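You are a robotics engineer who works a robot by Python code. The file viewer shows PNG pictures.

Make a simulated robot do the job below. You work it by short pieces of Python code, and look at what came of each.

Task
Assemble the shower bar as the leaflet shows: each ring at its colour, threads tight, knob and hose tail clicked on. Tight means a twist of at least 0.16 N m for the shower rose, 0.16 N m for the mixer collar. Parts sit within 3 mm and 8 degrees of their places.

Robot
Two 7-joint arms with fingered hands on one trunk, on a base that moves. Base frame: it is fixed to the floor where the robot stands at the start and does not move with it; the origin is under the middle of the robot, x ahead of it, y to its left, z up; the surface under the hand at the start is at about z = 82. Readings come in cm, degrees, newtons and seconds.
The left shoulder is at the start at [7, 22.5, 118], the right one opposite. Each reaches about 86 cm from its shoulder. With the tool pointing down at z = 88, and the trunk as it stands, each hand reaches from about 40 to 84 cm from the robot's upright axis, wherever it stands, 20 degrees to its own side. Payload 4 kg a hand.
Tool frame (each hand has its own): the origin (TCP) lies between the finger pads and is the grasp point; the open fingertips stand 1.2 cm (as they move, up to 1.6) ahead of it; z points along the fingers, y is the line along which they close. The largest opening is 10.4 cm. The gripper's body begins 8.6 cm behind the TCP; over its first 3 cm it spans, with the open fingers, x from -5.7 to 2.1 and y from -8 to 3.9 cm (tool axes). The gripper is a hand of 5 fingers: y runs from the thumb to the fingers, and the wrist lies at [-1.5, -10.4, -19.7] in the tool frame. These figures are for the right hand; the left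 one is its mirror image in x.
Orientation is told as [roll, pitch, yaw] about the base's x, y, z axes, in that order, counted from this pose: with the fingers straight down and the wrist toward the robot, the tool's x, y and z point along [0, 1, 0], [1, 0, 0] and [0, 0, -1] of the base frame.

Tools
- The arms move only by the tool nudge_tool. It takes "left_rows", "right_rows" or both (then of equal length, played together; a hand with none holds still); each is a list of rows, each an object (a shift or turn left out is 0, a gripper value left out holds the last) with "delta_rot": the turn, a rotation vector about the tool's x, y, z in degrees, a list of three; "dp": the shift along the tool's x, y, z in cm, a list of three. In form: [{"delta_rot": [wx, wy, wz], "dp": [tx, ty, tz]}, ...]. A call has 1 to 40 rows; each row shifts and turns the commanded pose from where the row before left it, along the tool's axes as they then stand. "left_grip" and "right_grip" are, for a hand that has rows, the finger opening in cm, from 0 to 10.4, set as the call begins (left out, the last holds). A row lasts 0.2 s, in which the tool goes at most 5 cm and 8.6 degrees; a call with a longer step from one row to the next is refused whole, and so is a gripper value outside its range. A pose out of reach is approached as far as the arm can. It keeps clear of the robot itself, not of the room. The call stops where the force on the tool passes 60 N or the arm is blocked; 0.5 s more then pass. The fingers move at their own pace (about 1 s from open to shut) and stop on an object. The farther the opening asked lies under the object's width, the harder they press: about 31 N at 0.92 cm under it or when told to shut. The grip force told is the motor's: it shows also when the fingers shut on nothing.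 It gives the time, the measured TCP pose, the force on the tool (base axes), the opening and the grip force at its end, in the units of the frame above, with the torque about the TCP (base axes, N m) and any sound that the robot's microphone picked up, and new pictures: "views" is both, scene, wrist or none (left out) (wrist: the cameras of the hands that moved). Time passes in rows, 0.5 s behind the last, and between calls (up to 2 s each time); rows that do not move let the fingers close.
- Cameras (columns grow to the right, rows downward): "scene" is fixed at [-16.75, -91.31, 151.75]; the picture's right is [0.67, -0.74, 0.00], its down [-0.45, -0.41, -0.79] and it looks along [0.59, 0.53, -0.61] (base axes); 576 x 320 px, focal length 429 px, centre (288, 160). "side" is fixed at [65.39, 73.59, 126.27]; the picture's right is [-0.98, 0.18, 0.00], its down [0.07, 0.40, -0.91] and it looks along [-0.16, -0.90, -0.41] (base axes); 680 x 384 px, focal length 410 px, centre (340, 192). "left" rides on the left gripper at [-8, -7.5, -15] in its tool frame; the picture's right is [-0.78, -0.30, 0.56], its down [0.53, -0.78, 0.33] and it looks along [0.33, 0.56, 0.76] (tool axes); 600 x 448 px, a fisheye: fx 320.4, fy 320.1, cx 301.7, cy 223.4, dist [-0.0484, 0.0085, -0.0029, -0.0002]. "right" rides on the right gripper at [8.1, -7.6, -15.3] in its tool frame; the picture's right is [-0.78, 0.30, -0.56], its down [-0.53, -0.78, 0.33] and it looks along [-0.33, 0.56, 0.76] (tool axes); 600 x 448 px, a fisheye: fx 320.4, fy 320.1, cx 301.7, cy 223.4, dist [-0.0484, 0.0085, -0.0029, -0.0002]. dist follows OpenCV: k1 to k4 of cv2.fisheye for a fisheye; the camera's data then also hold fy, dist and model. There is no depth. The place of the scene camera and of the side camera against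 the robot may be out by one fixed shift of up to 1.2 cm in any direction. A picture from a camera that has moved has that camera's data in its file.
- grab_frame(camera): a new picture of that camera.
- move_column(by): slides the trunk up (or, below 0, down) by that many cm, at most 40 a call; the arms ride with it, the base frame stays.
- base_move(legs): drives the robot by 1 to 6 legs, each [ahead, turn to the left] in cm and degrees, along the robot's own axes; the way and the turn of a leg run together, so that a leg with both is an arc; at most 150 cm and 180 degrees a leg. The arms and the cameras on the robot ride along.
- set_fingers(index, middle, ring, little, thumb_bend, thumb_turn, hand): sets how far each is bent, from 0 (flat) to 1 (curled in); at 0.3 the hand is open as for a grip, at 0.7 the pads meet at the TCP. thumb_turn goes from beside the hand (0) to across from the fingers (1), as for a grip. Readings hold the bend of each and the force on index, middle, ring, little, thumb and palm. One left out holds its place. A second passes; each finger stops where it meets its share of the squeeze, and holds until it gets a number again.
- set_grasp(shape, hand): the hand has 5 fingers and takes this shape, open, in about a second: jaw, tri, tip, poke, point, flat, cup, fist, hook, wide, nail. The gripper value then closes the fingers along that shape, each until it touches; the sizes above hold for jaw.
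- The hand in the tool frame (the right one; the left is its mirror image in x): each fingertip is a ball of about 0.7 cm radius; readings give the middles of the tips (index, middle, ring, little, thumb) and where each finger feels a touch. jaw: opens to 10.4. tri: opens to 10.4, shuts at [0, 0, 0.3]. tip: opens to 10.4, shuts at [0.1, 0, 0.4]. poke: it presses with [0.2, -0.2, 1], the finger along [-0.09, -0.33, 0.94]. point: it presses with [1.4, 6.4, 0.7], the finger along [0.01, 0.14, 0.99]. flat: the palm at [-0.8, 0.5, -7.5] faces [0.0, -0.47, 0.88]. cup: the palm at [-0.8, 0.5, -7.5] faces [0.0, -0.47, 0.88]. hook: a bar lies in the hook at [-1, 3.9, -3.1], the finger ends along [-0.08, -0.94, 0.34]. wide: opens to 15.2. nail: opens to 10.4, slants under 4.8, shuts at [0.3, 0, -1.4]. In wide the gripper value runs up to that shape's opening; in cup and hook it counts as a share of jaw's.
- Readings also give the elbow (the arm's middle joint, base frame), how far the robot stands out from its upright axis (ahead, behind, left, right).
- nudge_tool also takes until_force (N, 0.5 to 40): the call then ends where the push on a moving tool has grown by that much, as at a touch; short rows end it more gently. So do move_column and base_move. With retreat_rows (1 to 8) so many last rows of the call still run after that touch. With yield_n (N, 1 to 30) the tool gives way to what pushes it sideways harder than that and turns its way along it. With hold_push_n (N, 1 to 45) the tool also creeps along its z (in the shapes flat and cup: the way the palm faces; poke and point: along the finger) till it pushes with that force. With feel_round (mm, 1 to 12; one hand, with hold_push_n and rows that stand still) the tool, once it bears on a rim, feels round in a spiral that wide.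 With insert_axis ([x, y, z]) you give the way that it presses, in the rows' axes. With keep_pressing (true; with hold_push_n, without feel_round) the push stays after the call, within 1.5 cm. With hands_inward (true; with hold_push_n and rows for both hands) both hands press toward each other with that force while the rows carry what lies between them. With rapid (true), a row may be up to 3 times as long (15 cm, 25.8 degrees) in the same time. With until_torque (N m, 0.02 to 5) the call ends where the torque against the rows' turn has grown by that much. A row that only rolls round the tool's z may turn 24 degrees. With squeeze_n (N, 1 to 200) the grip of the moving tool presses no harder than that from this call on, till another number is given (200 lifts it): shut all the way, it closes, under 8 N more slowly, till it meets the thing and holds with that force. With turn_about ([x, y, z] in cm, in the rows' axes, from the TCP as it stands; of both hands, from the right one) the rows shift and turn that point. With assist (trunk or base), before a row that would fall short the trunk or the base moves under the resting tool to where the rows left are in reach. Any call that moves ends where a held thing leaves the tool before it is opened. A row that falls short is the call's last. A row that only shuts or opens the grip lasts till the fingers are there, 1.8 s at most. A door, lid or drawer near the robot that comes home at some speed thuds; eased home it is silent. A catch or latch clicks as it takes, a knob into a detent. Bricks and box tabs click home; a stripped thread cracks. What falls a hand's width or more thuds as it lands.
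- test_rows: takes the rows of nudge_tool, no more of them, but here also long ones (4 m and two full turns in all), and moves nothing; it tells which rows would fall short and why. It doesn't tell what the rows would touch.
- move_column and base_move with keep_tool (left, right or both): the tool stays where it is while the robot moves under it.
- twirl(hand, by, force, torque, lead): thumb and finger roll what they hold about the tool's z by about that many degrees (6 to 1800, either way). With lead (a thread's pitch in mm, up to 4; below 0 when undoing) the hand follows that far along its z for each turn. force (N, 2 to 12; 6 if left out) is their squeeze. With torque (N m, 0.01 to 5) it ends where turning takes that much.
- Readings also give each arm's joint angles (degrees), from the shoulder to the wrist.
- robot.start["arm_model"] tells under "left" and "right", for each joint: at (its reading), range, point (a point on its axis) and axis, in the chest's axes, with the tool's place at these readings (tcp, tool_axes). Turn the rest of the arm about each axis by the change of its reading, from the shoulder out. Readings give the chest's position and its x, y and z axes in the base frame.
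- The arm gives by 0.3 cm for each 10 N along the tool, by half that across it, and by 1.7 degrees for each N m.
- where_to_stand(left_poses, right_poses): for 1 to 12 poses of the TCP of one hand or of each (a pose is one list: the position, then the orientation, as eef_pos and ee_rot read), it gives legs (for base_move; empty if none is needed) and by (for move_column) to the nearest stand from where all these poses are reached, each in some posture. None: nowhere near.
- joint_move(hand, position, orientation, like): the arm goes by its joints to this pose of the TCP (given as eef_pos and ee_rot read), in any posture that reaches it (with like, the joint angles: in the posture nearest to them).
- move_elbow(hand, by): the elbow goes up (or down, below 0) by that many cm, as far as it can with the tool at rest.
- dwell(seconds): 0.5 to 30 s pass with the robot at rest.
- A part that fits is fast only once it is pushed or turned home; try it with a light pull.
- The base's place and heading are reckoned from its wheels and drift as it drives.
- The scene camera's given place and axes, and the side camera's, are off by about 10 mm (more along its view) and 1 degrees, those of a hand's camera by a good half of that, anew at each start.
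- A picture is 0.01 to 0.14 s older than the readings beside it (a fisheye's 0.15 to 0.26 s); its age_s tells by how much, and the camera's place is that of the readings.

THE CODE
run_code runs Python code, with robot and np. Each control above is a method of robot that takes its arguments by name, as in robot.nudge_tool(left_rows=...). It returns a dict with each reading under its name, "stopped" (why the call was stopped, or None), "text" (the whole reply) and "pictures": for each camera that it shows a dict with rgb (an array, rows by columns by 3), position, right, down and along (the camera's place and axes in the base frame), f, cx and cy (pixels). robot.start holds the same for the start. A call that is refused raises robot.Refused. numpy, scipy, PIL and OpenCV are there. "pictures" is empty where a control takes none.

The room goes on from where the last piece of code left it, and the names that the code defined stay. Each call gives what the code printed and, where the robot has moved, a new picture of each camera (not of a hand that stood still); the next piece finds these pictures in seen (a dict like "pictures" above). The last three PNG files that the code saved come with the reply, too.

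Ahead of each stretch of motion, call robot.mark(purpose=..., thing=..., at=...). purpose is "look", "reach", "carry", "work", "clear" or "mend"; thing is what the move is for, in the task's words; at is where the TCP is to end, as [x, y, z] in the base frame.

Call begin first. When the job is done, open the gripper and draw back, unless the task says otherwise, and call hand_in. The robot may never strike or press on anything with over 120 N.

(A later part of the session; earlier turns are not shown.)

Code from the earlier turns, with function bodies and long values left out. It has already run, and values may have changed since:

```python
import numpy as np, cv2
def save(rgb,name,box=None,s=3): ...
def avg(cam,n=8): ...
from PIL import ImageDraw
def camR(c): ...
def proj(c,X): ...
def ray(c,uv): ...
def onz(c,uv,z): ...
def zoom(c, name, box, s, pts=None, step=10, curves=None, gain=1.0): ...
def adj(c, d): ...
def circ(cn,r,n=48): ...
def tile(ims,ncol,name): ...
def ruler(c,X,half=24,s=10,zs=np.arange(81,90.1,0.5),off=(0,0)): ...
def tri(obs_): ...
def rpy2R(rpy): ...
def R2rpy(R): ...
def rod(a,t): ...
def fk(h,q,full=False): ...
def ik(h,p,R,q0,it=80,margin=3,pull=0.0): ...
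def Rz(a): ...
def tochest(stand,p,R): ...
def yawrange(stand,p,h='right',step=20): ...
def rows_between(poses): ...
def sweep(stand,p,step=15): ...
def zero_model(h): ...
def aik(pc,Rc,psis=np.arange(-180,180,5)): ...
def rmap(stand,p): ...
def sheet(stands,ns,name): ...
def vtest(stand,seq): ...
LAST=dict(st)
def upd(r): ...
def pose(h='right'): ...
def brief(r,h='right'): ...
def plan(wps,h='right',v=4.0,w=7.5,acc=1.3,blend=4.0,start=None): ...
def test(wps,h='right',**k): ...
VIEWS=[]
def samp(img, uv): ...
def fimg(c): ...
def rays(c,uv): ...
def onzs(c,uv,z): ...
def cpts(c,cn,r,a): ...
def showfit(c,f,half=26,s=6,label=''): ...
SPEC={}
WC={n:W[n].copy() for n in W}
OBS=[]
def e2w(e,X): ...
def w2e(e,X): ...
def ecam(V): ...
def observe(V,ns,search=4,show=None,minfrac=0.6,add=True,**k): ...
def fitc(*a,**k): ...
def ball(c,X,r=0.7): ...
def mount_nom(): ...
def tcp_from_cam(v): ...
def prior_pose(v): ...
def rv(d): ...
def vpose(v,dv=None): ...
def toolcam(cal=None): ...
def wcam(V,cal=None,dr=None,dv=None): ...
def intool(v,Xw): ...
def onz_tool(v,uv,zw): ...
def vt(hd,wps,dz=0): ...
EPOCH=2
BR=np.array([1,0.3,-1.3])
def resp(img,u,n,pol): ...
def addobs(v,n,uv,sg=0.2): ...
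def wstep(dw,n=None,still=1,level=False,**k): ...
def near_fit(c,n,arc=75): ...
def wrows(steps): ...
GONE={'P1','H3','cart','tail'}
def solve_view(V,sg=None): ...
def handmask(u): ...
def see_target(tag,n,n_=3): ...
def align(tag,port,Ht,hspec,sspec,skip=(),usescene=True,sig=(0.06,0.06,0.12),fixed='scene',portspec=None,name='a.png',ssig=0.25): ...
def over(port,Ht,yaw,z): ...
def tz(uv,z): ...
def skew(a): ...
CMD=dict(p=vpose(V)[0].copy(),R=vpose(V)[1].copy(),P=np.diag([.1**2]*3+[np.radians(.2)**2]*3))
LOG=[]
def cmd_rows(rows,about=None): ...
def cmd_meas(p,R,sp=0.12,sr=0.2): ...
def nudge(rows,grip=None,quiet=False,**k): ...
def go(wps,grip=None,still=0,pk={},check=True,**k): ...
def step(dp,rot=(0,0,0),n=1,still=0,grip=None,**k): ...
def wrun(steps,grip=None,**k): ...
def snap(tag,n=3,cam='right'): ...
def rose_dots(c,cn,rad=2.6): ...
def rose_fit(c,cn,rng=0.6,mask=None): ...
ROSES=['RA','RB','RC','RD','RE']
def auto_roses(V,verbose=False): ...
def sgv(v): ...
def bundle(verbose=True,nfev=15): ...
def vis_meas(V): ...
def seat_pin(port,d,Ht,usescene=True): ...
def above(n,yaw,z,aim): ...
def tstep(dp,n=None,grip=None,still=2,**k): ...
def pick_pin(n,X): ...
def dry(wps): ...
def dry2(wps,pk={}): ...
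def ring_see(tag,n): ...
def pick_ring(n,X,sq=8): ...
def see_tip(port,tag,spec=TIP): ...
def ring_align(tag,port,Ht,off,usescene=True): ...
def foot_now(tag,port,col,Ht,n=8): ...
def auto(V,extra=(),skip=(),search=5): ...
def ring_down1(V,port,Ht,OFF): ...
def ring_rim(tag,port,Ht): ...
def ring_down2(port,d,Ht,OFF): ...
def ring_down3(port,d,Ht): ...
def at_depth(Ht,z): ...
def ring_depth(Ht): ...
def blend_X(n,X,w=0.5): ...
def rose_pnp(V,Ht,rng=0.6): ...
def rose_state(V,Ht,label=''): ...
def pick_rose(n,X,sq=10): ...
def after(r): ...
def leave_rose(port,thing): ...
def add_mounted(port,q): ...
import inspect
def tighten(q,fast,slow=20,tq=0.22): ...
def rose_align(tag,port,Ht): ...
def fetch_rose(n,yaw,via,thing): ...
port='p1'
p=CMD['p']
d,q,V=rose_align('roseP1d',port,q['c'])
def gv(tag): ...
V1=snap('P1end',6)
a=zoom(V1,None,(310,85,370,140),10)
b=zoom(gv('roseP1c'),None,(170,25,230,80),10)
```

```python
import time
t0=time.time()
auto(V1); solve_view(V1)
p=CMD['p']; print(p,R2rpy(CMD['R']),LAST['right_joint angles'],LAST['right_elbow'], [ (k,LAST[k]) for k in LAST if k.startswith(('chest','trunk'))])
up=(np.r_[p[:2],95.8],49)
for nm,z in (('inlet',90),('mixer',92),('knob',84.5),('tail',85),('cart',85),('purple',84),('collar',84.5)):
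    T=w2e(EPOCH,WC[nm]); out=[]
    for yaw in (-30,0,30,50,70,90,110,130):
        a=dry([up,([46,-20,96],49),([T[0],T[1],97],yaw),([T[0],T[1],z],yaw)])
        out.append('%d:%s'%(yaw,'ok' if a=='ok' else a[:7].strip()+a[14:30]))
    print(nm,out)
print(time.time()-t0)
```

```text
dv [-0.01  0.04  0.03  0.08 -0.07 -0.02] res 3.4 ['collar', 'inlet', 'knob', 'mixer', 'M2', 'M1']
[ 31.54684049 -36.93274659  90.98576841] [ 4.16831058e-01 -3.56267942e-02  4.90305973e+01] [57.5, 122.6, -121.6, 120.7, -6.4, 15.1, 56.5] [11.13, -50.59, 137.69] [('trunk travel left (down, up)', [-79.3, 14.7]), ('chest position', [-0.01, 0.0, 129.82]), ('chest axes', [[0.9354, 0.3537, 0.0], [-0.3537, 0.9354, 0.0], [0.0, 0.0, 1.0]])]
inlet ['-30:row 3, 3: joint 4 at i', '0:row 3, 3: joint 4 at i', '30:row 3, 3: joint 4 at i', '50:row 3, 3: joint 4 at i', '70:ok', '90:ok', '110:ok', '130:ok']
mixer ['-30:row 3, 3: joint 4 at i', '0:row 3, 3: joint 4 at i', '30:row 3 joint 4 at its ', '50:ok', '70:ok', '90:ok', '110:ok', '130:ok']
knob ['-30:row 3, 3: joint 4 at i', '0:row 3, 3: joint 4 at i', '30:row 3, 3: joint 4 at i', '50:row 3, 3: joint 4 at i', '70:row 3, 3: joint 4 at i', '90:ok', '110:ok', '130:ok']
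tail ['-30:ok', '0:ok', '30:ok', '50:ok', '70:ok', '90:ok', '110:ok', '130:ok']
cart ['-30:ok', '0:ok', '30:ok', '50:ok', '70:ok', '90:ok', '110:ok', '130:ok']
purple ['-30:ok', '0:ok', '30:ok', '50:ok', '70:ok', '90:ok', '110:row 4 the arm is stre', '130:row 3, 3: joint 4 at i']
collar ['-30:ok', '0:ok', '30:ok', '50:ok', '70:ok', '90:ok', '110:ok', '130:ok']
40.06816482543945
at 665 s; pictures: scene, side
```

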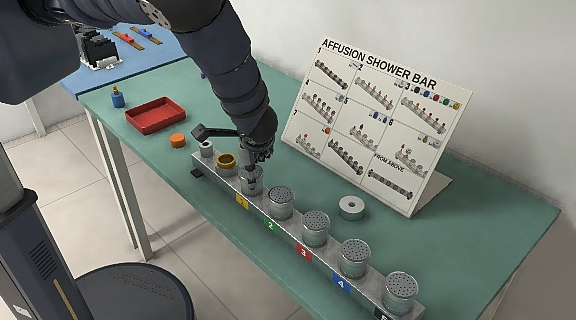

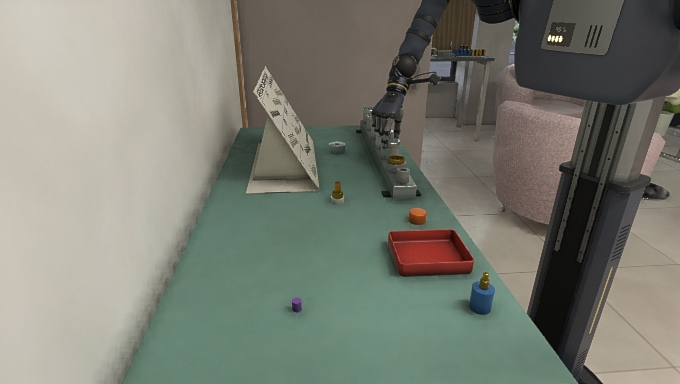

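```python
print(BR)
print([(o[0]['tag'],o[1]) for o in OBS if o[1] in('mixer','inlet')])
ims=[]
for v in VIEWS:
    if v['epoch']!=EPOCH: continue
    c=wcam(v)
    for n in('mixer',):
        u=proj(c,WC[n])[0]
        if 35<u[0]<565 and 35<u[1]<413 and handmask(u[None])[0] and np.linalg.norm(WC[n]-c['position'])<40:
            f=fitc(c,WC[n],[(1.85,0,-BR),(2.28,0,BR)],search=4,freer=True,mask=handmask)
            if f is None: continue
            print(v['tag'],(f['c']-WC[n]).round(2),f['r'].round(3),f['n'],f['tot'])
            ims.append(showfit(c,f,48,3,v['tag']))
tile(ims[-15:],5,'a.png')
```

```text
[ 1.   0.3 -1.3]
[('s0right', 'mixer'), ('s0right', 'inlet'), ('refscene', 'inlet'), ('refscene', 'mixer'), ('pre1a', 'mixer'), ('pre1a', 'inlet'), ('pre1', 'inlet'), ('pre1', 'mixer'), ('c0p1', 'inlet'), ('c0p1', 'mixer'), ('prerp1', 'inlet'), ('prerp1', 'mixer'), ('prer0p1', 'inlet'), ('prer0p1', 'mixer'), ('prer1p1', 'inlet'), ('prer1p1', 'mixer'), ('rimp1', 'inlet'), ('rimp1', 'mixer'), ('rimp1b', 'inlet'), ('rimp1b', 'mixer'), ('inp1', 'inlet'), ('inp1', 'mixer'), ('roseP1', 'inlet'), ('roseP1', 'mixer'), ('roseP1b', 'inlet'), ('roseP1b', 'mixer'), ('roseP1c', 'inlet'), ('roseP1c', 'mixer'), ('roseP1d', 'inlet'), ('P1end', 'inlet'), ('P1end', 'mixer')]
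pre1a [-0.    0.01  0.  ] [1.807 2.234] 144 144
pre1 [0. 0. 0.] [1.806 2.233] 144 144
c0p1 [-0.    0.01  0.  ] [1.807 2.235] 144 144
prerp1 [-0.01  0.01  0.  ] [1.807 2.235] 144 144
prer0p1 [-0.  0.  0.] [1.805 2.232] 144 144
prer1p1 [-0.01  0.    0.  ] [1.805 2.234] 144 144
rimp1 [-0.    0.01  0.  ] [1.806 2.232] 144 144
rimp1b [-0.    0.01  0.  ] [1.805 2.231] 144 144
inp1 [-0.  0.  0.] [1.805 2.231] 144 144
roseP1 [-0.01  0.01  0.  ] [1.802 2.23 ] 144 144
roseP1b [-0.01  0.    0.  ] [1.803 2.23 ] 144 144
roseP1c [-0.01  0.01  0.  ] [1.804 2.23 ] 144 144
roseP1d [-0.02 -0.01  0.  ] [1.788 2.228] 144 144
P1end [-0.02 -0.01  0.  ] [1.787 2.228] 144 144
at 665 s; pictures: a.png
```

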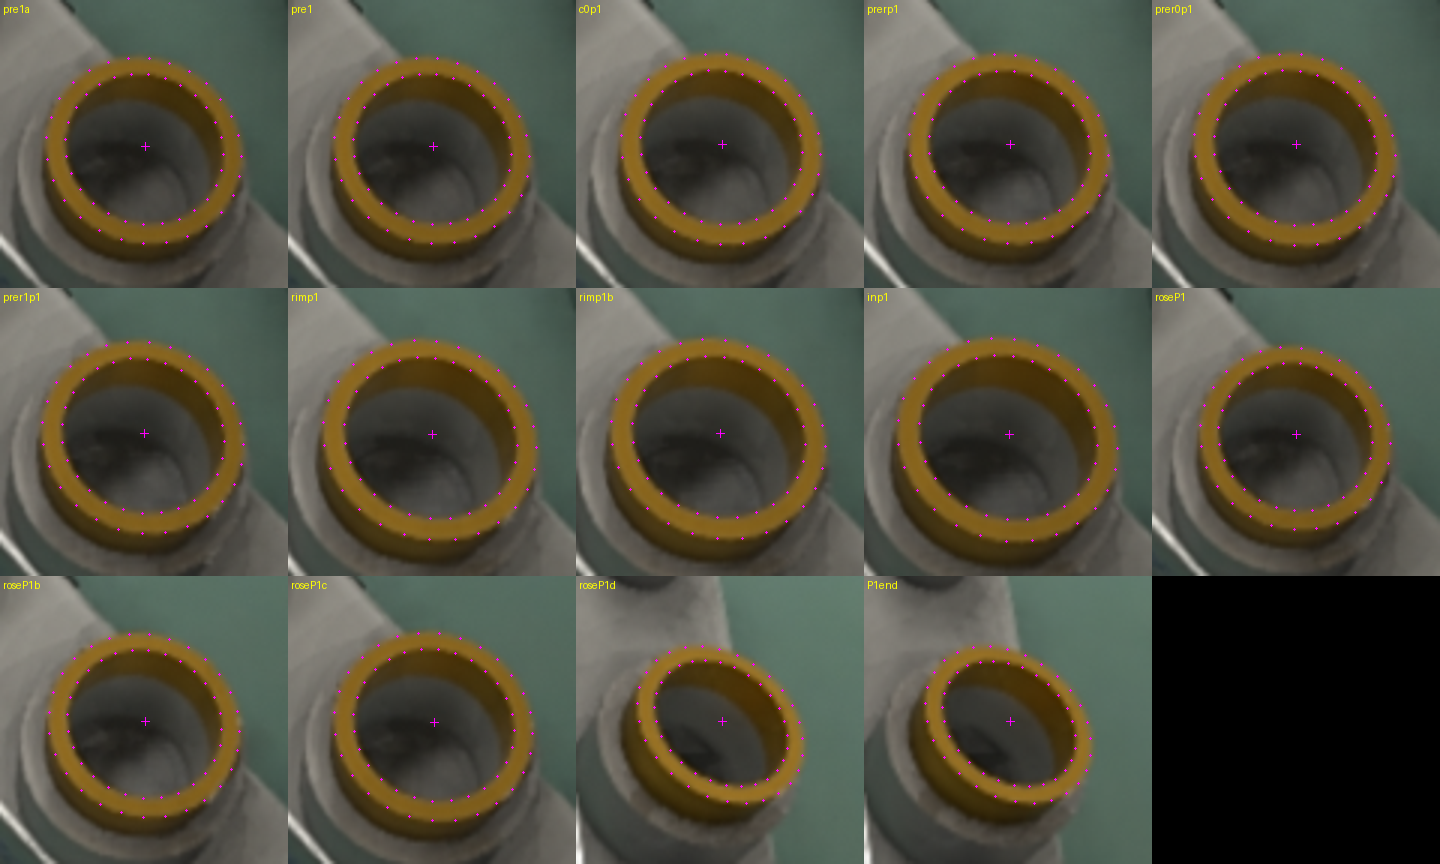

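```python
SPEC['mixer']=[(1.80,0,-BR),(2.23,0,BR)]
for v in VIEWS:
    if v['epoch']!=EPOCH: continue
    c=wcam(v); u=proj(c,WC['mixer'])[0]
    if 35<u[0]<565 and 35<u[1]<413 and handmask(u[None])[0] and np.linalg.norm(WC['mixer']-c['position'])<40:
        f=fitc(c,WC['mixer'],SPEC['mixer'],search=4,freer=True,mask=handmask)
        if f is not None and f['n']>130: addobs(v,'mixer',f['uv'],0.15)
T0=np.array([50.5,-17.7,87.4]); ims=[]; ob=[]
for v in VIEWS:
    c=wcam(v); u=proj(c,T0)[0]
    if 25<u[0]<575 and 15<u[1]<423 and handmask(u[None])[0] and np.linalg.norm(T0-c['position'])<42 and np.hypot(u[0]-300,u[1]-224)<310:
        f=fitc(c,T0,[(0.72,0,np.array([1.,0.3,-0.5]))],search=6,freer=True)
        if f is None: continue
        print(v['tag'],f['c'].round(2),f['r'].round(3),f['n'],np.linalg.norm(T0-c['position']).round(1)); ob.append((v,f))
        ims.append(showfit(c,f,40,3,v['tag']))
tile(ims[:28],7,'a.png')
```

```text
turned [ 50.35 -17.83  87.4 ] [0.685] 65 26.2
hovP4 [ 50.34 -17.9   87.4 ] [0.73] 42 19.8
atP4 [ 50.33 -17.8   87.4 ] [0.654] 35 17.8
gripP4 [ 50.33 -17.81  87.4 ] [0.648] 70 17.5
pre1a [ 50.36 -17.82  87.4 ] [0.678] 72 36.9
pre1 [ 50.36 -17.82  87.4 ] [0.674] 72 36.9
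c0p1 [ 50.34 -17.81  87.4 ] [0.672] 72 36.4
prerp1 [ 50.37 -17.8   87.4 ] [0.677] 72 36.6
prer0p1 [ 50.35 -17.82  87.4 ] [0.678] 72 36.3
prer1p1 [ 50.35 -17.82  87.4 ] [0.675] 72 36.3
rimp1 [ 50.33 -17.83  87.4 ] [0.681] 72 35.6
rimp1b [ 50.33 -17.82  87.4 ] [0.667] 72 35.6
inp1 [ 50.35 -17.83  87.4 ] [0.669] 72 35.3
hovRE [ 50.37 -17.83  87.4 ] [0.694] 72 20.8
atRE [ 50.36 -17.82  87.4 ] [0.692] 72 18.3
gripRE [ 50.35 -17.83  87.4 ] [0.693] 69 18.3
roseP1 [ 50.32 -17.85  87.4 ] [0.665] 72 37.2
roseP1b [ 50.32 -17.84  87.4 ] [0.674] 72 37.1
roseP1c [ 50.34 -17.86  87.4 ] [0.682] 72 36.6
roseP1d [ 50.29 -17.83  87.4 ] [0.677] 72 40.8
P1end [ 50.29 -17.83  87.4 ] [0.676] 72 40.8
at 665 s; pictures: a.png
```

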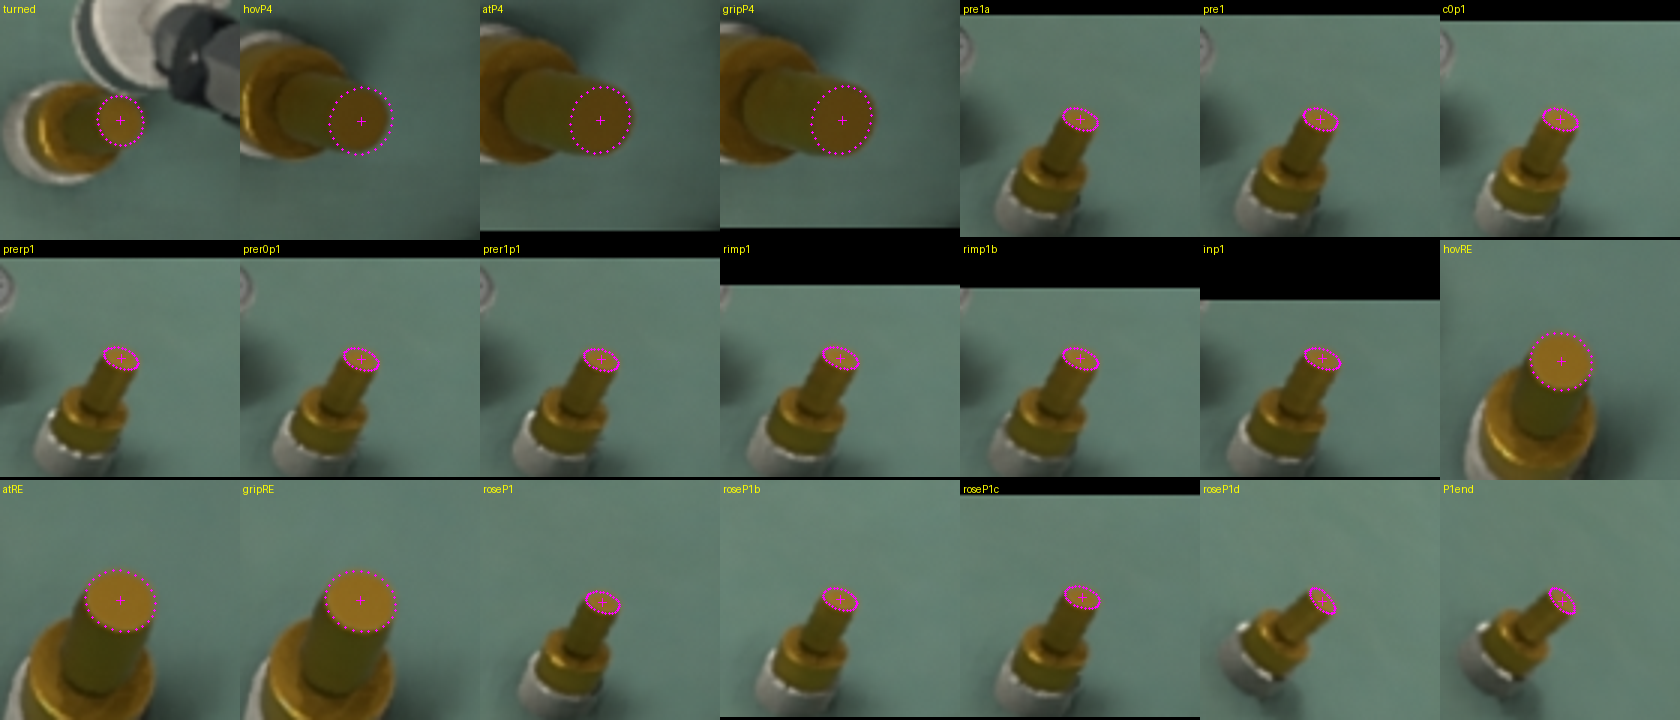

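```python
OBS[:]=[o for o in OBS if o[1] not in('tail','cart')]
WC['tail']=np.array([50.35,-17.83,87.4]); TP=np.array([1.,0.3,-0.5]); SPEC['tail']=[(0.68,0,TP)]; GONE.discard('tail')
for v,f in ob:
    if f['n']>=65 and v['tag']!='gripP4': addobs(v,'tail',f['uv'],0.25)
t0=time.time(); s=bundle(); print(time.time()-t0)
print({k:WC[k].round(2) for k in('tail','inlet','mixer','knob','collar','purple','p1','M1','M2')})
C0=np.array([34.1,24.7,88.3]); ims=[]
for v in VIEWS:
    c=wcam(v); u=proj(c,C0)[0]
    if 10<u[0]<590 and 5<u[1]<443 and np.linalg.norm(C0-c['position'])<45 and np.hypot(u[0]-300,u[1]-224)<330:
        m=proj(c,C0-[0,0,3])[0]; print(v['tag'],u.round(0),np.linalg.norm(C0-c['position']).round(1))
        im=zoom(c,None,(int(m[0]-60),int(m[1]-60),int(m[0]+60),int(m[1]+60)),3,pts=[u],step=0); ImageDraw.Draw(im).text((3,3),v['tag'],fill=(255,255,0)); ims.append(im)
tile(ims[:15],5,'a.png')
```

```text
HE [ 0.781  0.399 -0.193 -0.14   0.019 -0.691] +- [0.025 0.025 0.043 0.034 0.029 0.026] cost 107.3 2
drift {1: [-0.05, 0.05, -0.3], 2: [-0.05, 0.05, 0.07]}
outliers: s0right/collar 2.2, s0left/knob 2.0
z {'RA': 86.5, 'P1': 83.47, 'yellow': 83.91, 'p1': 88.31} pitch 9.9905
27.321313619613647
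{'tail': array([ 50.37, -17.85,  87.39]), 'inlet': array([ 33.26, -18.94,  89.34]), 'mixer': array([ 32.48, -27.38,  89.54]), 'knob': array([33.94, -5.18, 84.45]), 'collar': array([ 44.11, -55.82,  84.82]), 'purple': array([63.65, 20.55, 83.97]), 'p1': array([ 31.61, -36.81,  88.31]), 'M1': array([ 31.64, -36.82,  91.48]), 'M2': array([ 30.71, -46.76,  91.51])}
hovP2 [ 25. 362.] 16.3
hovblue [188. 247.] 15.1
atblue [202. 229.] 12.4
gripblue [202. 229.] 12.4
at 665 s; pictures: a.png
```

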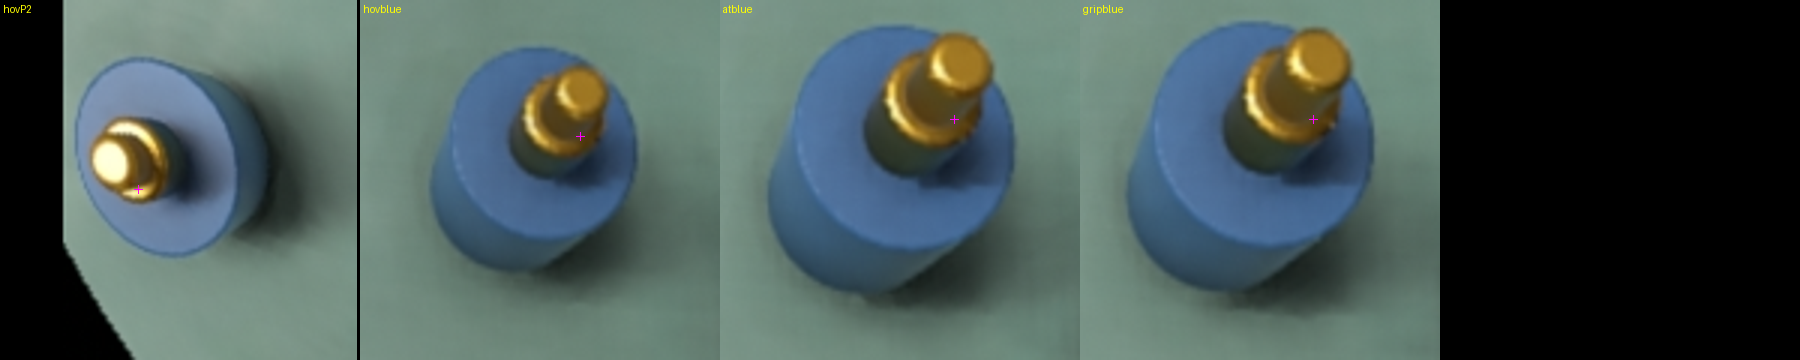

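```python
C0=np.array([34.25,25.3,85.8]); ims=[]; oc=[]
for tag in ('hovP2','gripP2','hovblue','atblue'):
    try: v=gv(tag)
    except: continue
    c=wcam(v)
    f=fitc(c,C0,[(1.75,0,0)],search=9,freer=True)
    if f is None: continue
    print(tag,f['c'].round(2),f['r'].round(3),f['n'],f['tot']); oc.append((v,f)); ims.append(showfit(c,f,60,4,tag))
X=tri([(wcam(v),f['uv']) for v,f in oc if f['n']>40]); print(X)
tile(ims,4,'a.png')
```

```text
hovP2 [33.9  25.18 85.8 ] [1.768] 53 72
gripP2 [33.87 25.3  85.8 ] [1.727] 44 52
hovblue [34.24 25.32 85.8 ] [1.8] 58 72
atblue [34.27 25.32 85.8 ] [1.809] 58 72
[34.06899892 25.18607646 86.38845989]
at 665 s; pictures: a.png
```

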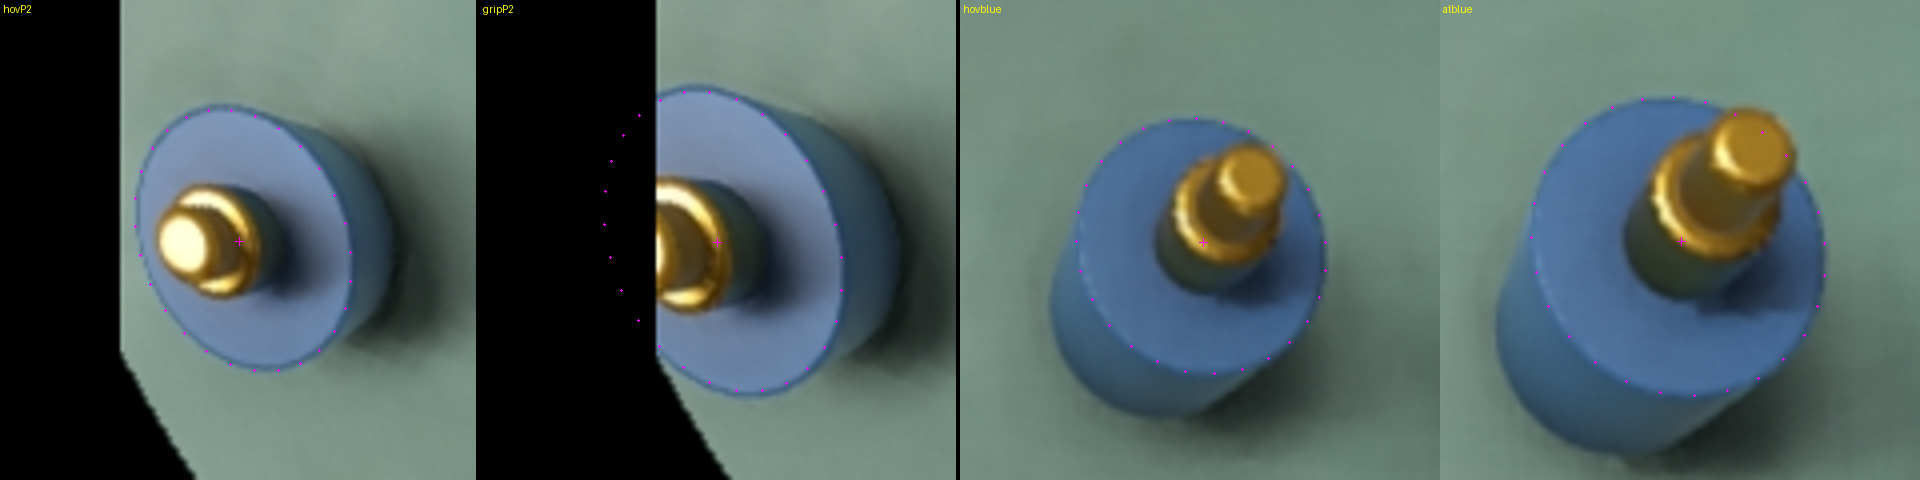

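```python
Sd=snap('sd',8,'side'); Sc=snap('sc',8,'scene')
def overlay(c,xy,prof,half,s,zc,n=40):
    u=proj(c,np.r_[xy,zc])[0]
    return zoom(c,None,(int(u[0]-half),int(u[1]-half),int(u[0]+half),int(u[1]+half)),s,step=0,curves=[proj(c,circ(np.r_[xy,z],r,n)) for r,z in prof])
xy=np.array([34.08,25.2]); prof=[(1.72,82.12),(1.72,86.3),(0.72,86.3),(0.72,87.6),(0.47,87.6),(0.47,88.8)]
tile([overlay(wcam(Sd),xy,prof,28,10,85.5),overlay(wcam(gv('hovP2')),xy,prof,56,5,85.5),overlay(wcam(gv('atblue')),xy,prof,56,5,85.5)],3,'a.png')
xy=WC['tail'][:2]; prof=[(1.5,82.12),(1.5,83.6),(1.3,83.7),(1.3,85.0),(0.7,85.0),(0.7,87.39)]
tile([overlay(wcam(Sd),xy,prof,20,14,85),overlay(wcam(gv('roseP1c')),xy,prof,28,10,85),overlay(wcam(gv('atRE')),xy,prof,56,5,85)],3,'b.png')
```

```text
at 665 s; pictures: a.png, b.png
```

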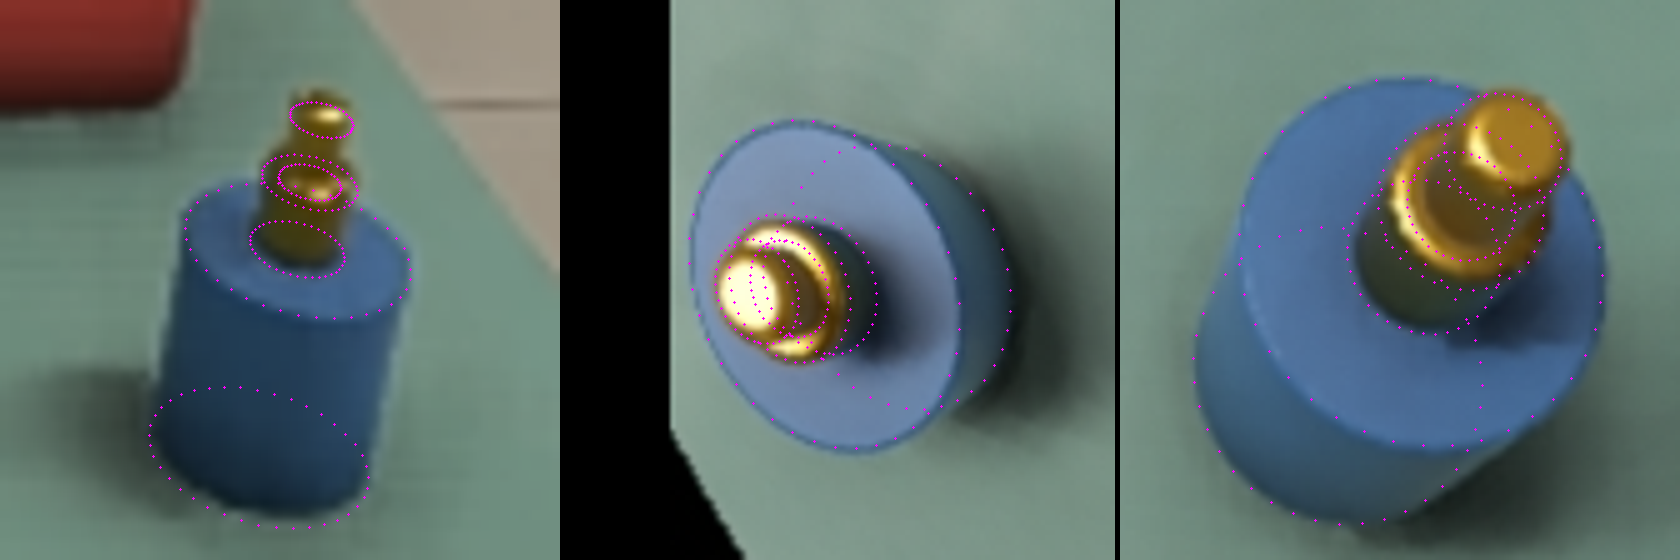

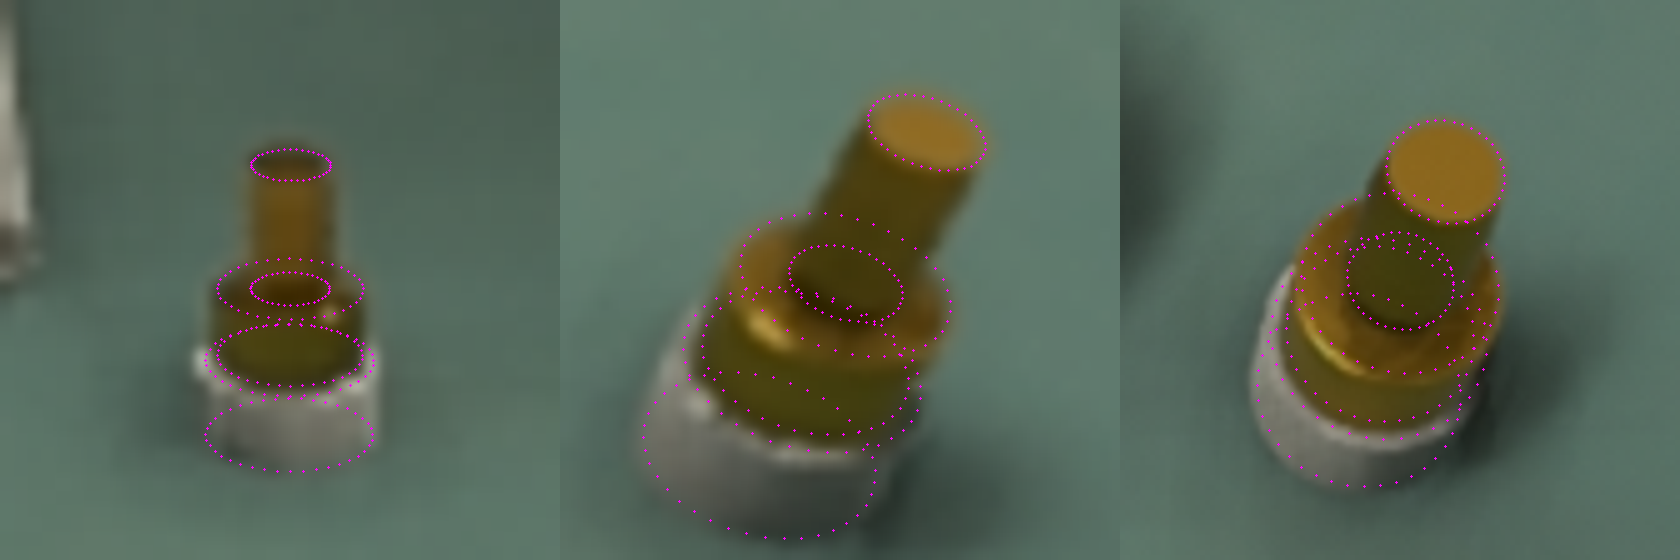

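```python
WC['cart']=np.array([34.08,25.2,86.3])
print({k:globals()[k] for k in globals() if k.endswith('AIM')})
for rows,k,rr in LOG:
    if k.get('squeeze_n') and rr['right_finger_gap']<3.0: print(rr['time'],rr['right_finger_gap'],rr.get('right_touch'),rr['right_fingertips'][0],rr['right_fingertips'][4])
p=CMD['p']; P=w2e(EPOCH,WC['purple']); I=w2e(EPOCH,WC['inlet'])
for y1 in (35,50,65):
  for y2 in (75,90):
    print(y1,y2,dry([(np.r_[p[:2],95],49),([45,-22,95],49),([P[0],P[1],91],y1),([P[0],P[1],83.9],y1),([P[0],P[1],90],y1),([42,-12,94],y2),([I[0],I[1],94],y2),([I[0],I[1],90.3],y2),([I[0],I[1],95],y2)]))
```

```text
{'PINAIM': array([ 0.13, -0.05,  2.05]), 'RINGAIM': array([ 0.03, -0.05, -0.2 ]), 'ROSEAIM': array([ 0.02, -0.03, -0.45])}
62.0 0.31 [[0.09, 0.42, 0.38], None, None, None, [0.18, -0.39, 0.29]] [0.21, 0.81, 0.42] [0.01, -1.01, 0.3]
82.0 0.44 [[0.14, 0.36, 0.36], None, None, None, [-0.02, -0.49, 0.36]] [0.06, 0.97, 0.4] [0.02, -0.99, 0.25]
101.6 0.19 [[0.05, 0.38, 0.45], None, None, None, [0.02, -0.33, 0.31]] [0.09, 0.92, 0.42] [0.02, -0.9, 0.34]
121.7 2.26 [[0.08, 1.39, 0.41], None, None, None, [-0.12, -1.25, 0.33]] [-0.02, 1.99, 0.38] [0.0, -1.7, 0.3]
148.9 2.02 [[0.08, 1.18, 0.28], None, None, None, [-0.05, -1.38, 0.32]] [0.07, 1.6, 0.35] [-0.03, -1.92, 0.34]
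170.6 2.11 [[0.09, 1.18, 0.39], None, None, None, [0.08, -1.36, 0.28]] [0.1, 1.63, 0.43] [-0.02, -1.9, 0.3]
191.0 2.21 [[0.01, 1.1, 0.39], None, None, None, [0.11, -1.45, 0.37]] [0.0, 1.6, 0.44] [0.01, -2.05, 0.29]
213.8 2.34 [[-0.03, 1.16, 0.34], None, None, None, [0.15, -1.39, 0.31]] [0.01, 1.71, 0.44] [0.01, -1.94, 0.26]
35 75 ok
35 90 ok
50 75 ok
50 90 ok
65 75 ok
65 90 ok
at 665 s; pictures: scene, side
```

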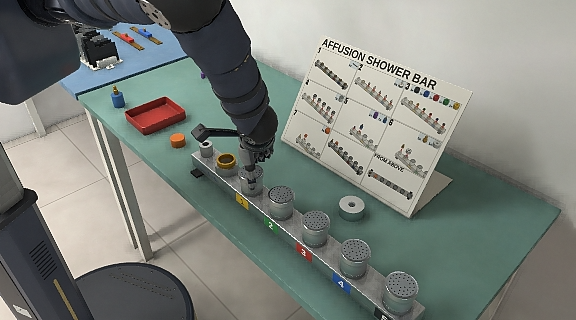

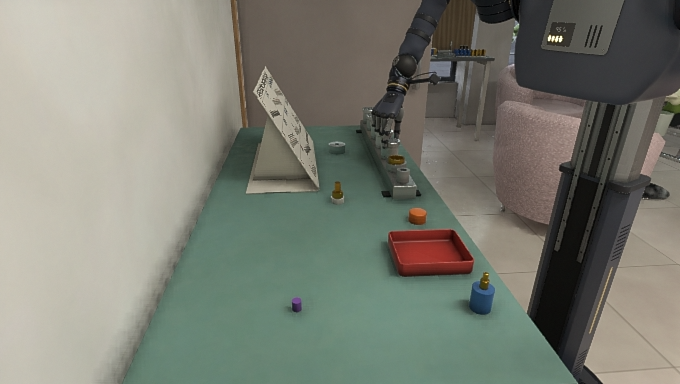

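```python
p=CMD['p']
robot.mark(purpose='clear',thing='shower rose on port 1',at=[float(p[0]),float(p[1]),94.0])
r=wrun([[0,0,0.8],[0,0,1.3],[0,0,1.1]],quiet=True)
PURAIM=np.array([0.08,-0.05,-0.05]); yaw=50
T=above('purple',yaw,87.0,PURAIM)
robot.mark(purpose='reach',thing='purple plug',at=[float(T[0]),float(T[1]),83.9])
r=go([([45,-22,95],49),([T[0],T[1],90.5],yaw),(T,yaw)],grip=2.9,pk=dict(blend=5,v=4.5,w=8),still=2)
V=snap('hovpur'); f=fitc(wcam(V),WC['purple'],SPEC['purple'],search=7,freer=True); print(f['r'],f['n'],f['c']-WC['purple'])
V['dv']=np.zeros(6); X=intool(V,f['c']); print(X)
showfit(wcam(V),f,48,7).save('a.png')
```

```text
t 670.5 stop None pos [63.94, 20.37, 86.91] rot [0.2, 0.2, 49.9] F [-0.3, -1.3, -0.1] T [0.02, 0.01, 0.02] gap 3.07 grip 0.1 ff [0.1, 0.0, 0.1, 0.0, 0.0, 0.0]
   | left_mean force: [-0.04, -0.16, 0.05]
   | right_mean force: [-0.24, 0.13, -0.14]
   | right joints allow a turn about the tool's z of: [80.0, -40.0]
   cmd [63.89 20.37 86.92] [ 0.1  0.1 49.9] reading-cmd [ 0.13 -0.04 -0.09 -0.02  0.28 -0.1 ]
[0.77682653] 61 [-0.02756314  0.00628074  0.        ]
[ 0.19463052 -0.04872866  2.96965154]
at 670 s; pictures: scene, right, side, a.png
```

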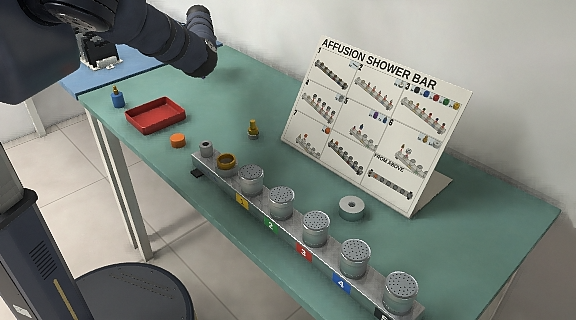

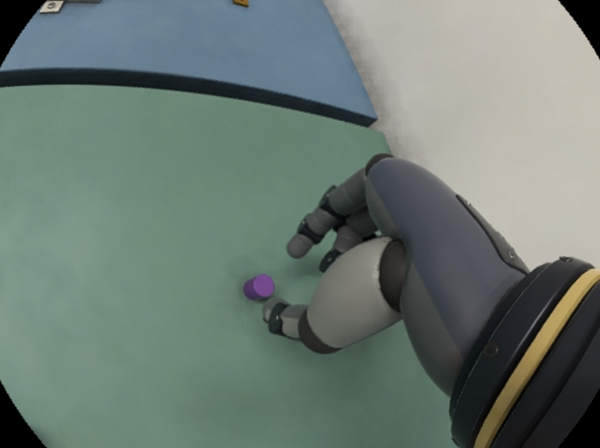

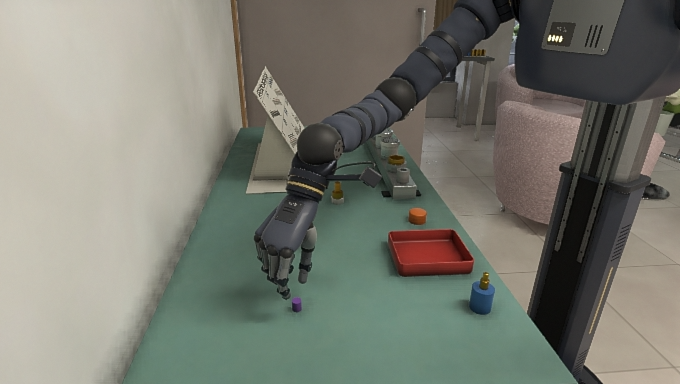

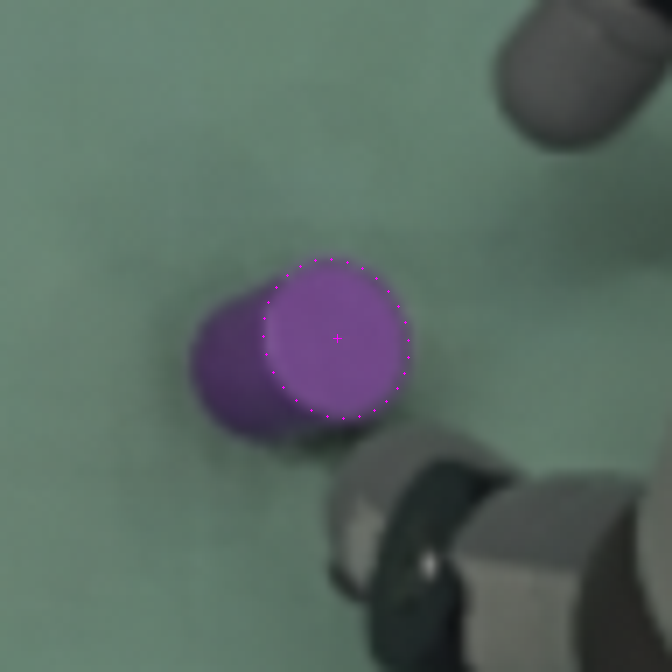

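```python
SPEC['purple']=[(0.775,0,0)]
addobs(V,'purple',f['uv'],0.2); solve_view(V); X=intool(V,onz(wcam(V),f['uv'],WC['purple'][2])); vis_meas(V)
r=tstep(blend_X('purple',X)-PURAIM)
V=snap('atpur'); f=fitc(wcam(V),WC['purple'],SPEC['purple'],search=7,freer=True); print(f['r'],f['n'],f['c']-WC['purple'])
addobs(V,'purple',f['uv'],0.2); solve_view(V); X=intool(V,onz(wcam(V),f['uv'],WC['purple'][2])); print(X, r['right_fingertips']); vis_meas(V)
showfit(wcam(V),f,48,7).save('a.png')
```

```text
dv [ 0.02 -0.01  0.01 -0.   -0.   -0.  ] res 0.1 ['purple']
t 671.7 stop None pos [63.69, 20.49, 83.88] rot [0.2, 0.2, 49.9] F [0.0, -0.2, -0.3] T [-0.01, 0.0, 0.01] gap 3.07 grip 0.0 ff [0.0, 0.1, 0.0, 0.0, 0.0, 0.0]
   | left_mean force: [0.02, -0.57, -0.5]
   | right_mean force: [-0.24, -0.18, -0.71]
   | right joints allow a turn about the tool's z of: [70.0, -40.0]
   cmd [63.78 20.44 83.9 ] [ 0.1  0.1 49.9] reading-cmd [-0.12  0.07 -0.03 -0.02  0.17 -0.02]
[0.7668733] 67 [ 0.01843139 -0.0513561   0.        ]
  dv [-0.01  0.05 -0.   -0.   -0.   -0.  ] res 0.1 ['purple']
[-0.0531589  -0.06347069 -0.08205286] [[0.05, 2.21, 0.38], [-0.88, -0.24, -4.64], [-2.58, -0.74, -5.52], [-3.66, -0.79, -6.26], [0.05, -2.18, 0.31]]
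at 672 s; pictures: scene, right, side, a.png
```

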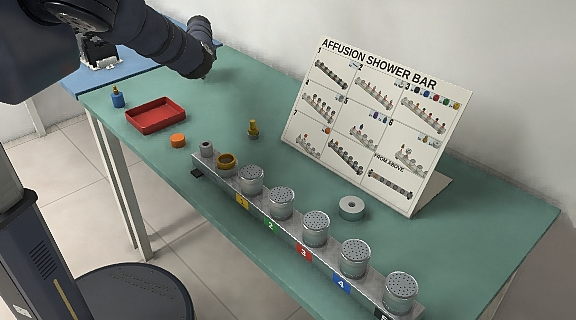

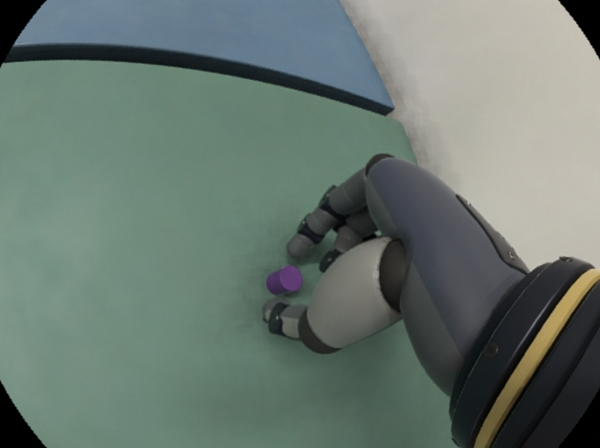

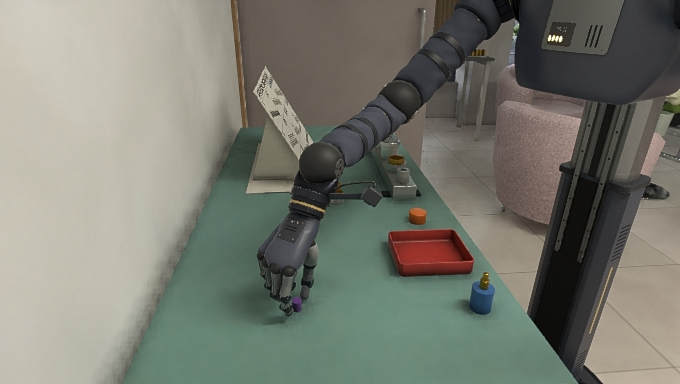

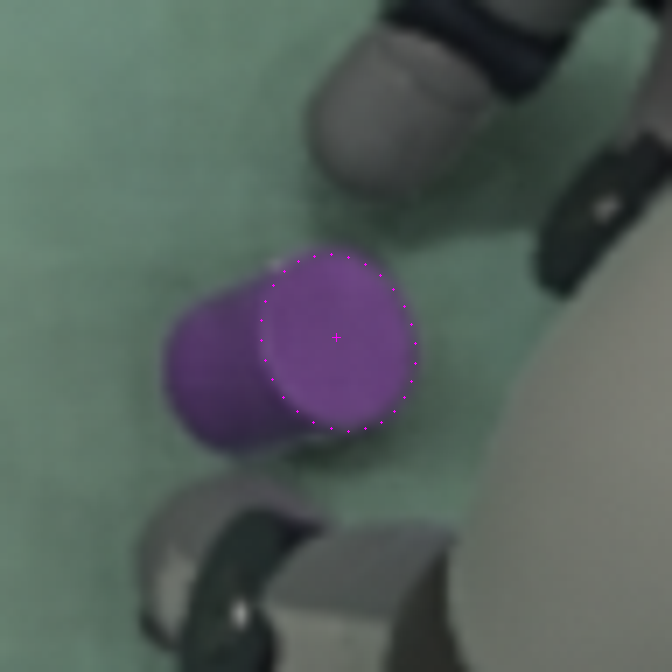

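```python
V0=V
r=nudge([dict(dp=[-0.08,0,0]),dict(dp=[0,0,0])],grip=0,squeeze_n=7); GONE.add('purple')
r=upd(robot.dwell(seconds=0.5)); brief(r); print(r['right_fingertips'])
V=snap('grippur',5); V['dv']=V0['dv'].copy()
PP=np.array([0.6,-1.0,1.0])
f=fitc(wcam(V),WC['purple'],[(0.775,0,0)],search=5,freer=True); print(f['r'],f['n'],f['c']-WC['purple']); Ht=intool(V,f['c']); print(Ht,f['uv'])
c=wcam(V); u=f['uv']
zoom(c,'a.png',(int(u[0]-40),int(u[1]-40),int(u[0]+40),int(u[1]+40)),9,curves=[proj(c,circ(f['c'],0.775,30)),proj(c,circ(f['c']-[0,0,1.83],0.775,30))])
```

```text
t 673.2 stop None pos [63.86, 20.53, 83.87] rot [0.2, 0.2, 49.9] F [-0.1, 0.1, 0.4] T [-0.02, 0.0, -0.01] gap 1.32 grip 6.6 ff [6.2, 0.0, 0.0, 0.0, 6.2, 0.0]
   | right_touch: [[-0.02, 0.85, 0.42], -, -, -, [0.0, -0.7, 0.29]]
   | right joints allow a turn about the tool's z of: [70.0, -40.0]
   cmd [63.83 20.42 83.89] [ 0.1  0.1 49.9] reading-cmd [ 0.04  0.13 -0.03 -0.03  0.12 -0.05]
t 673.7 stop None pos [63.86, 20.53, 83.87] rot [0.2, 0.2, 49.9] F [-0.1, -0.1, 0.0] T [0.02, -0.02, 0.02] gap 1.31 grip 7.1 ff [6.0, 0.1, 0.1, 0.0, 6.0, 0.1]
   | left_mean force: [0.09, -0.18, -0.06]
   | right_mean force: [0.13, 0.1, 0.28]
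   | right_touch: [[-0.02, 0.83, 0.46], -, -, -, [0.0, -0.71, 0.26]]
[[0.16, 1.33, 0.39], [-0.83, -0.38, -5.46], [-2.48, -0.61, -6.28], [-3.69, -0.75, -6.84], [0.04, -1.29, 0.19]]
[0.75579372] 49 [0.13125405 0.11107156 0.        ]
[ 0.00215328  0.05811828 -0.10061455] [291.13400665 275.92815415]
at 674 s; pictures: scene, right, side, a.png
```

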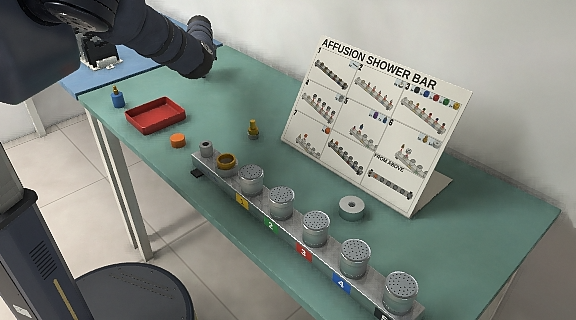

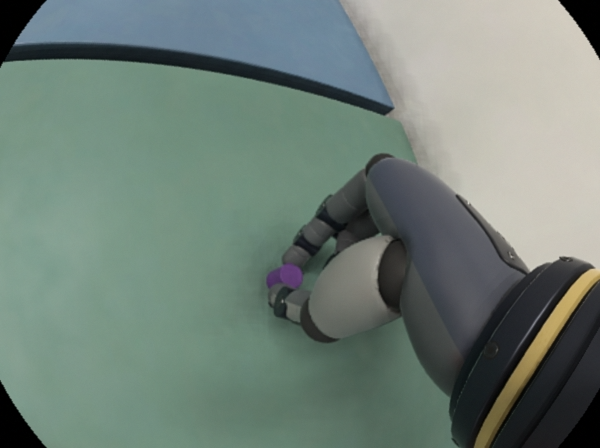

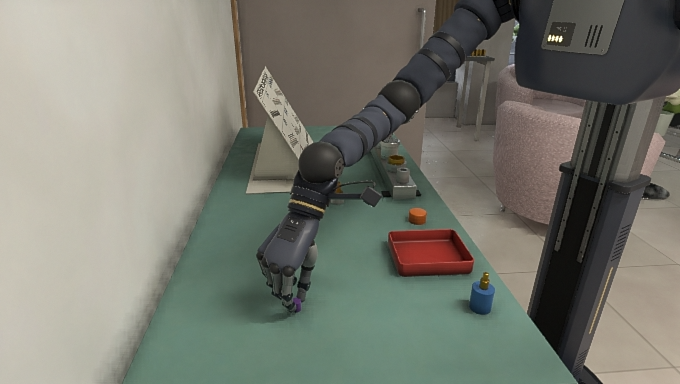

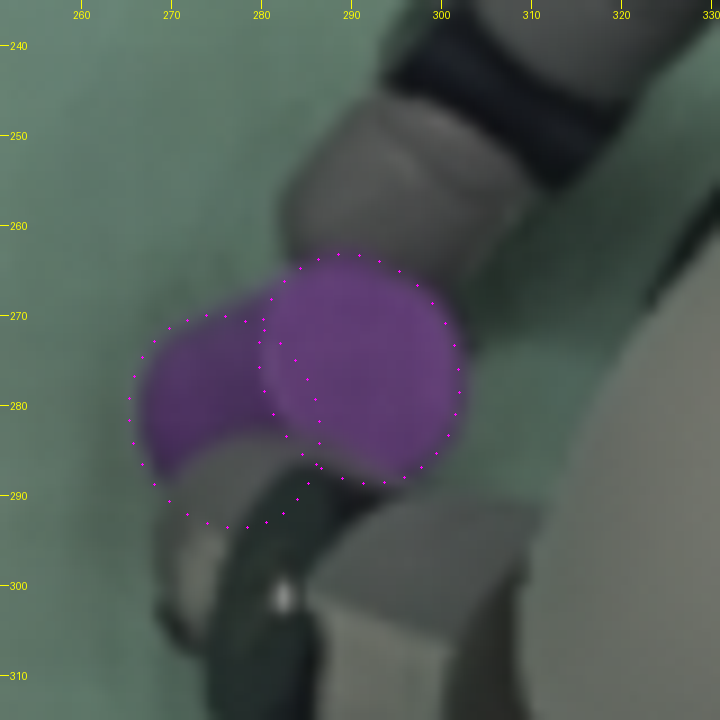

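```python
p=CMD['p']; yaw=82
T=over('inlet',Ht,yaw,91.42)
robot.mark(purpose='carry',thing='purple plug into the inlet',at=[float(T[0]),float(T[1]),90.5])
r=go([(p+[0,0,6],None),([43,-10,94],75),([T[0],T[1],94.3],yaw),(T,yaw)],pk=dict(blend=4,v=4.0),still=2)
print(r['right_joint angles'])
V=snap('purI',5); o=auto(V,skip=['inlet']); solve_view(V); c=wcam(V); p_,R_=vpose(V); H=e2w(EPOCH,p_+R_@Ht)
f=fitc(c,H,[(0.765,0,0)],search=3,freer=True); print(f['r'],f['n'],intool(V,f['c']),f['uv'],'inlet-held',WC['inlet']-f['c'])
u=f['uv']; I=WC['inlet']
zoom(c,'a.png',(int(u[0]-55),int(u[1]-40),int(u[0]+35),int(u[1]+40)),9,curves=[proj(c,circ(f['c'],0.765,30)),proj(c,circ(f['c']-[0,0,1.8],0.765,30)),proj(c,circ(I,1.6,40)),proj(c,circ(I,0.84,20))])
```

```text
t 678.2 stop None pos [33.28, -19.06, 91.27] rot [-0.3, -0.2, 82.0] F [-0.3, 0.1, 0.1] T [0.0, 0.02, -0.01] gap 1.32 grip 6.8 ff [6.1, 0.0, 0.1, 0.1, 5.9, 0.0]
   | left_mean force: [-0.01, -0.14, 0.32]
   | right_mean force: [0.24, -0.09, -0.34]
   | right_touch: [[-0.04, 0.79, 0.36], -, -, -, [-0.04, -0.67, 0.26]]
   | right joints allow a turn about the tool's z of: [0.0, 0.0]
   cmd [ 33.28 -19.08  91.38] [-0. -0. 82.] reading-cmd [-0.    0.03 -0.15  0.16 -0.32 -0.  ]
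[-8.8, 102.6, -50.8, 133.8, 73.8, -4.0, -27.6]
  dv [ 0.07  0.01 -0.02 -0.01 -0.01 -0.03] res 0.4 ['knob', 'mixer']
[0.78361558] 55 [-0.03499437  0.08625893 -0.10027747] [291.77359954 275.81576315] inlet-held [-0.10569808 -0.01325168 -2.05287477]
at 678 s; pictures: scene, right, side, a.png
```

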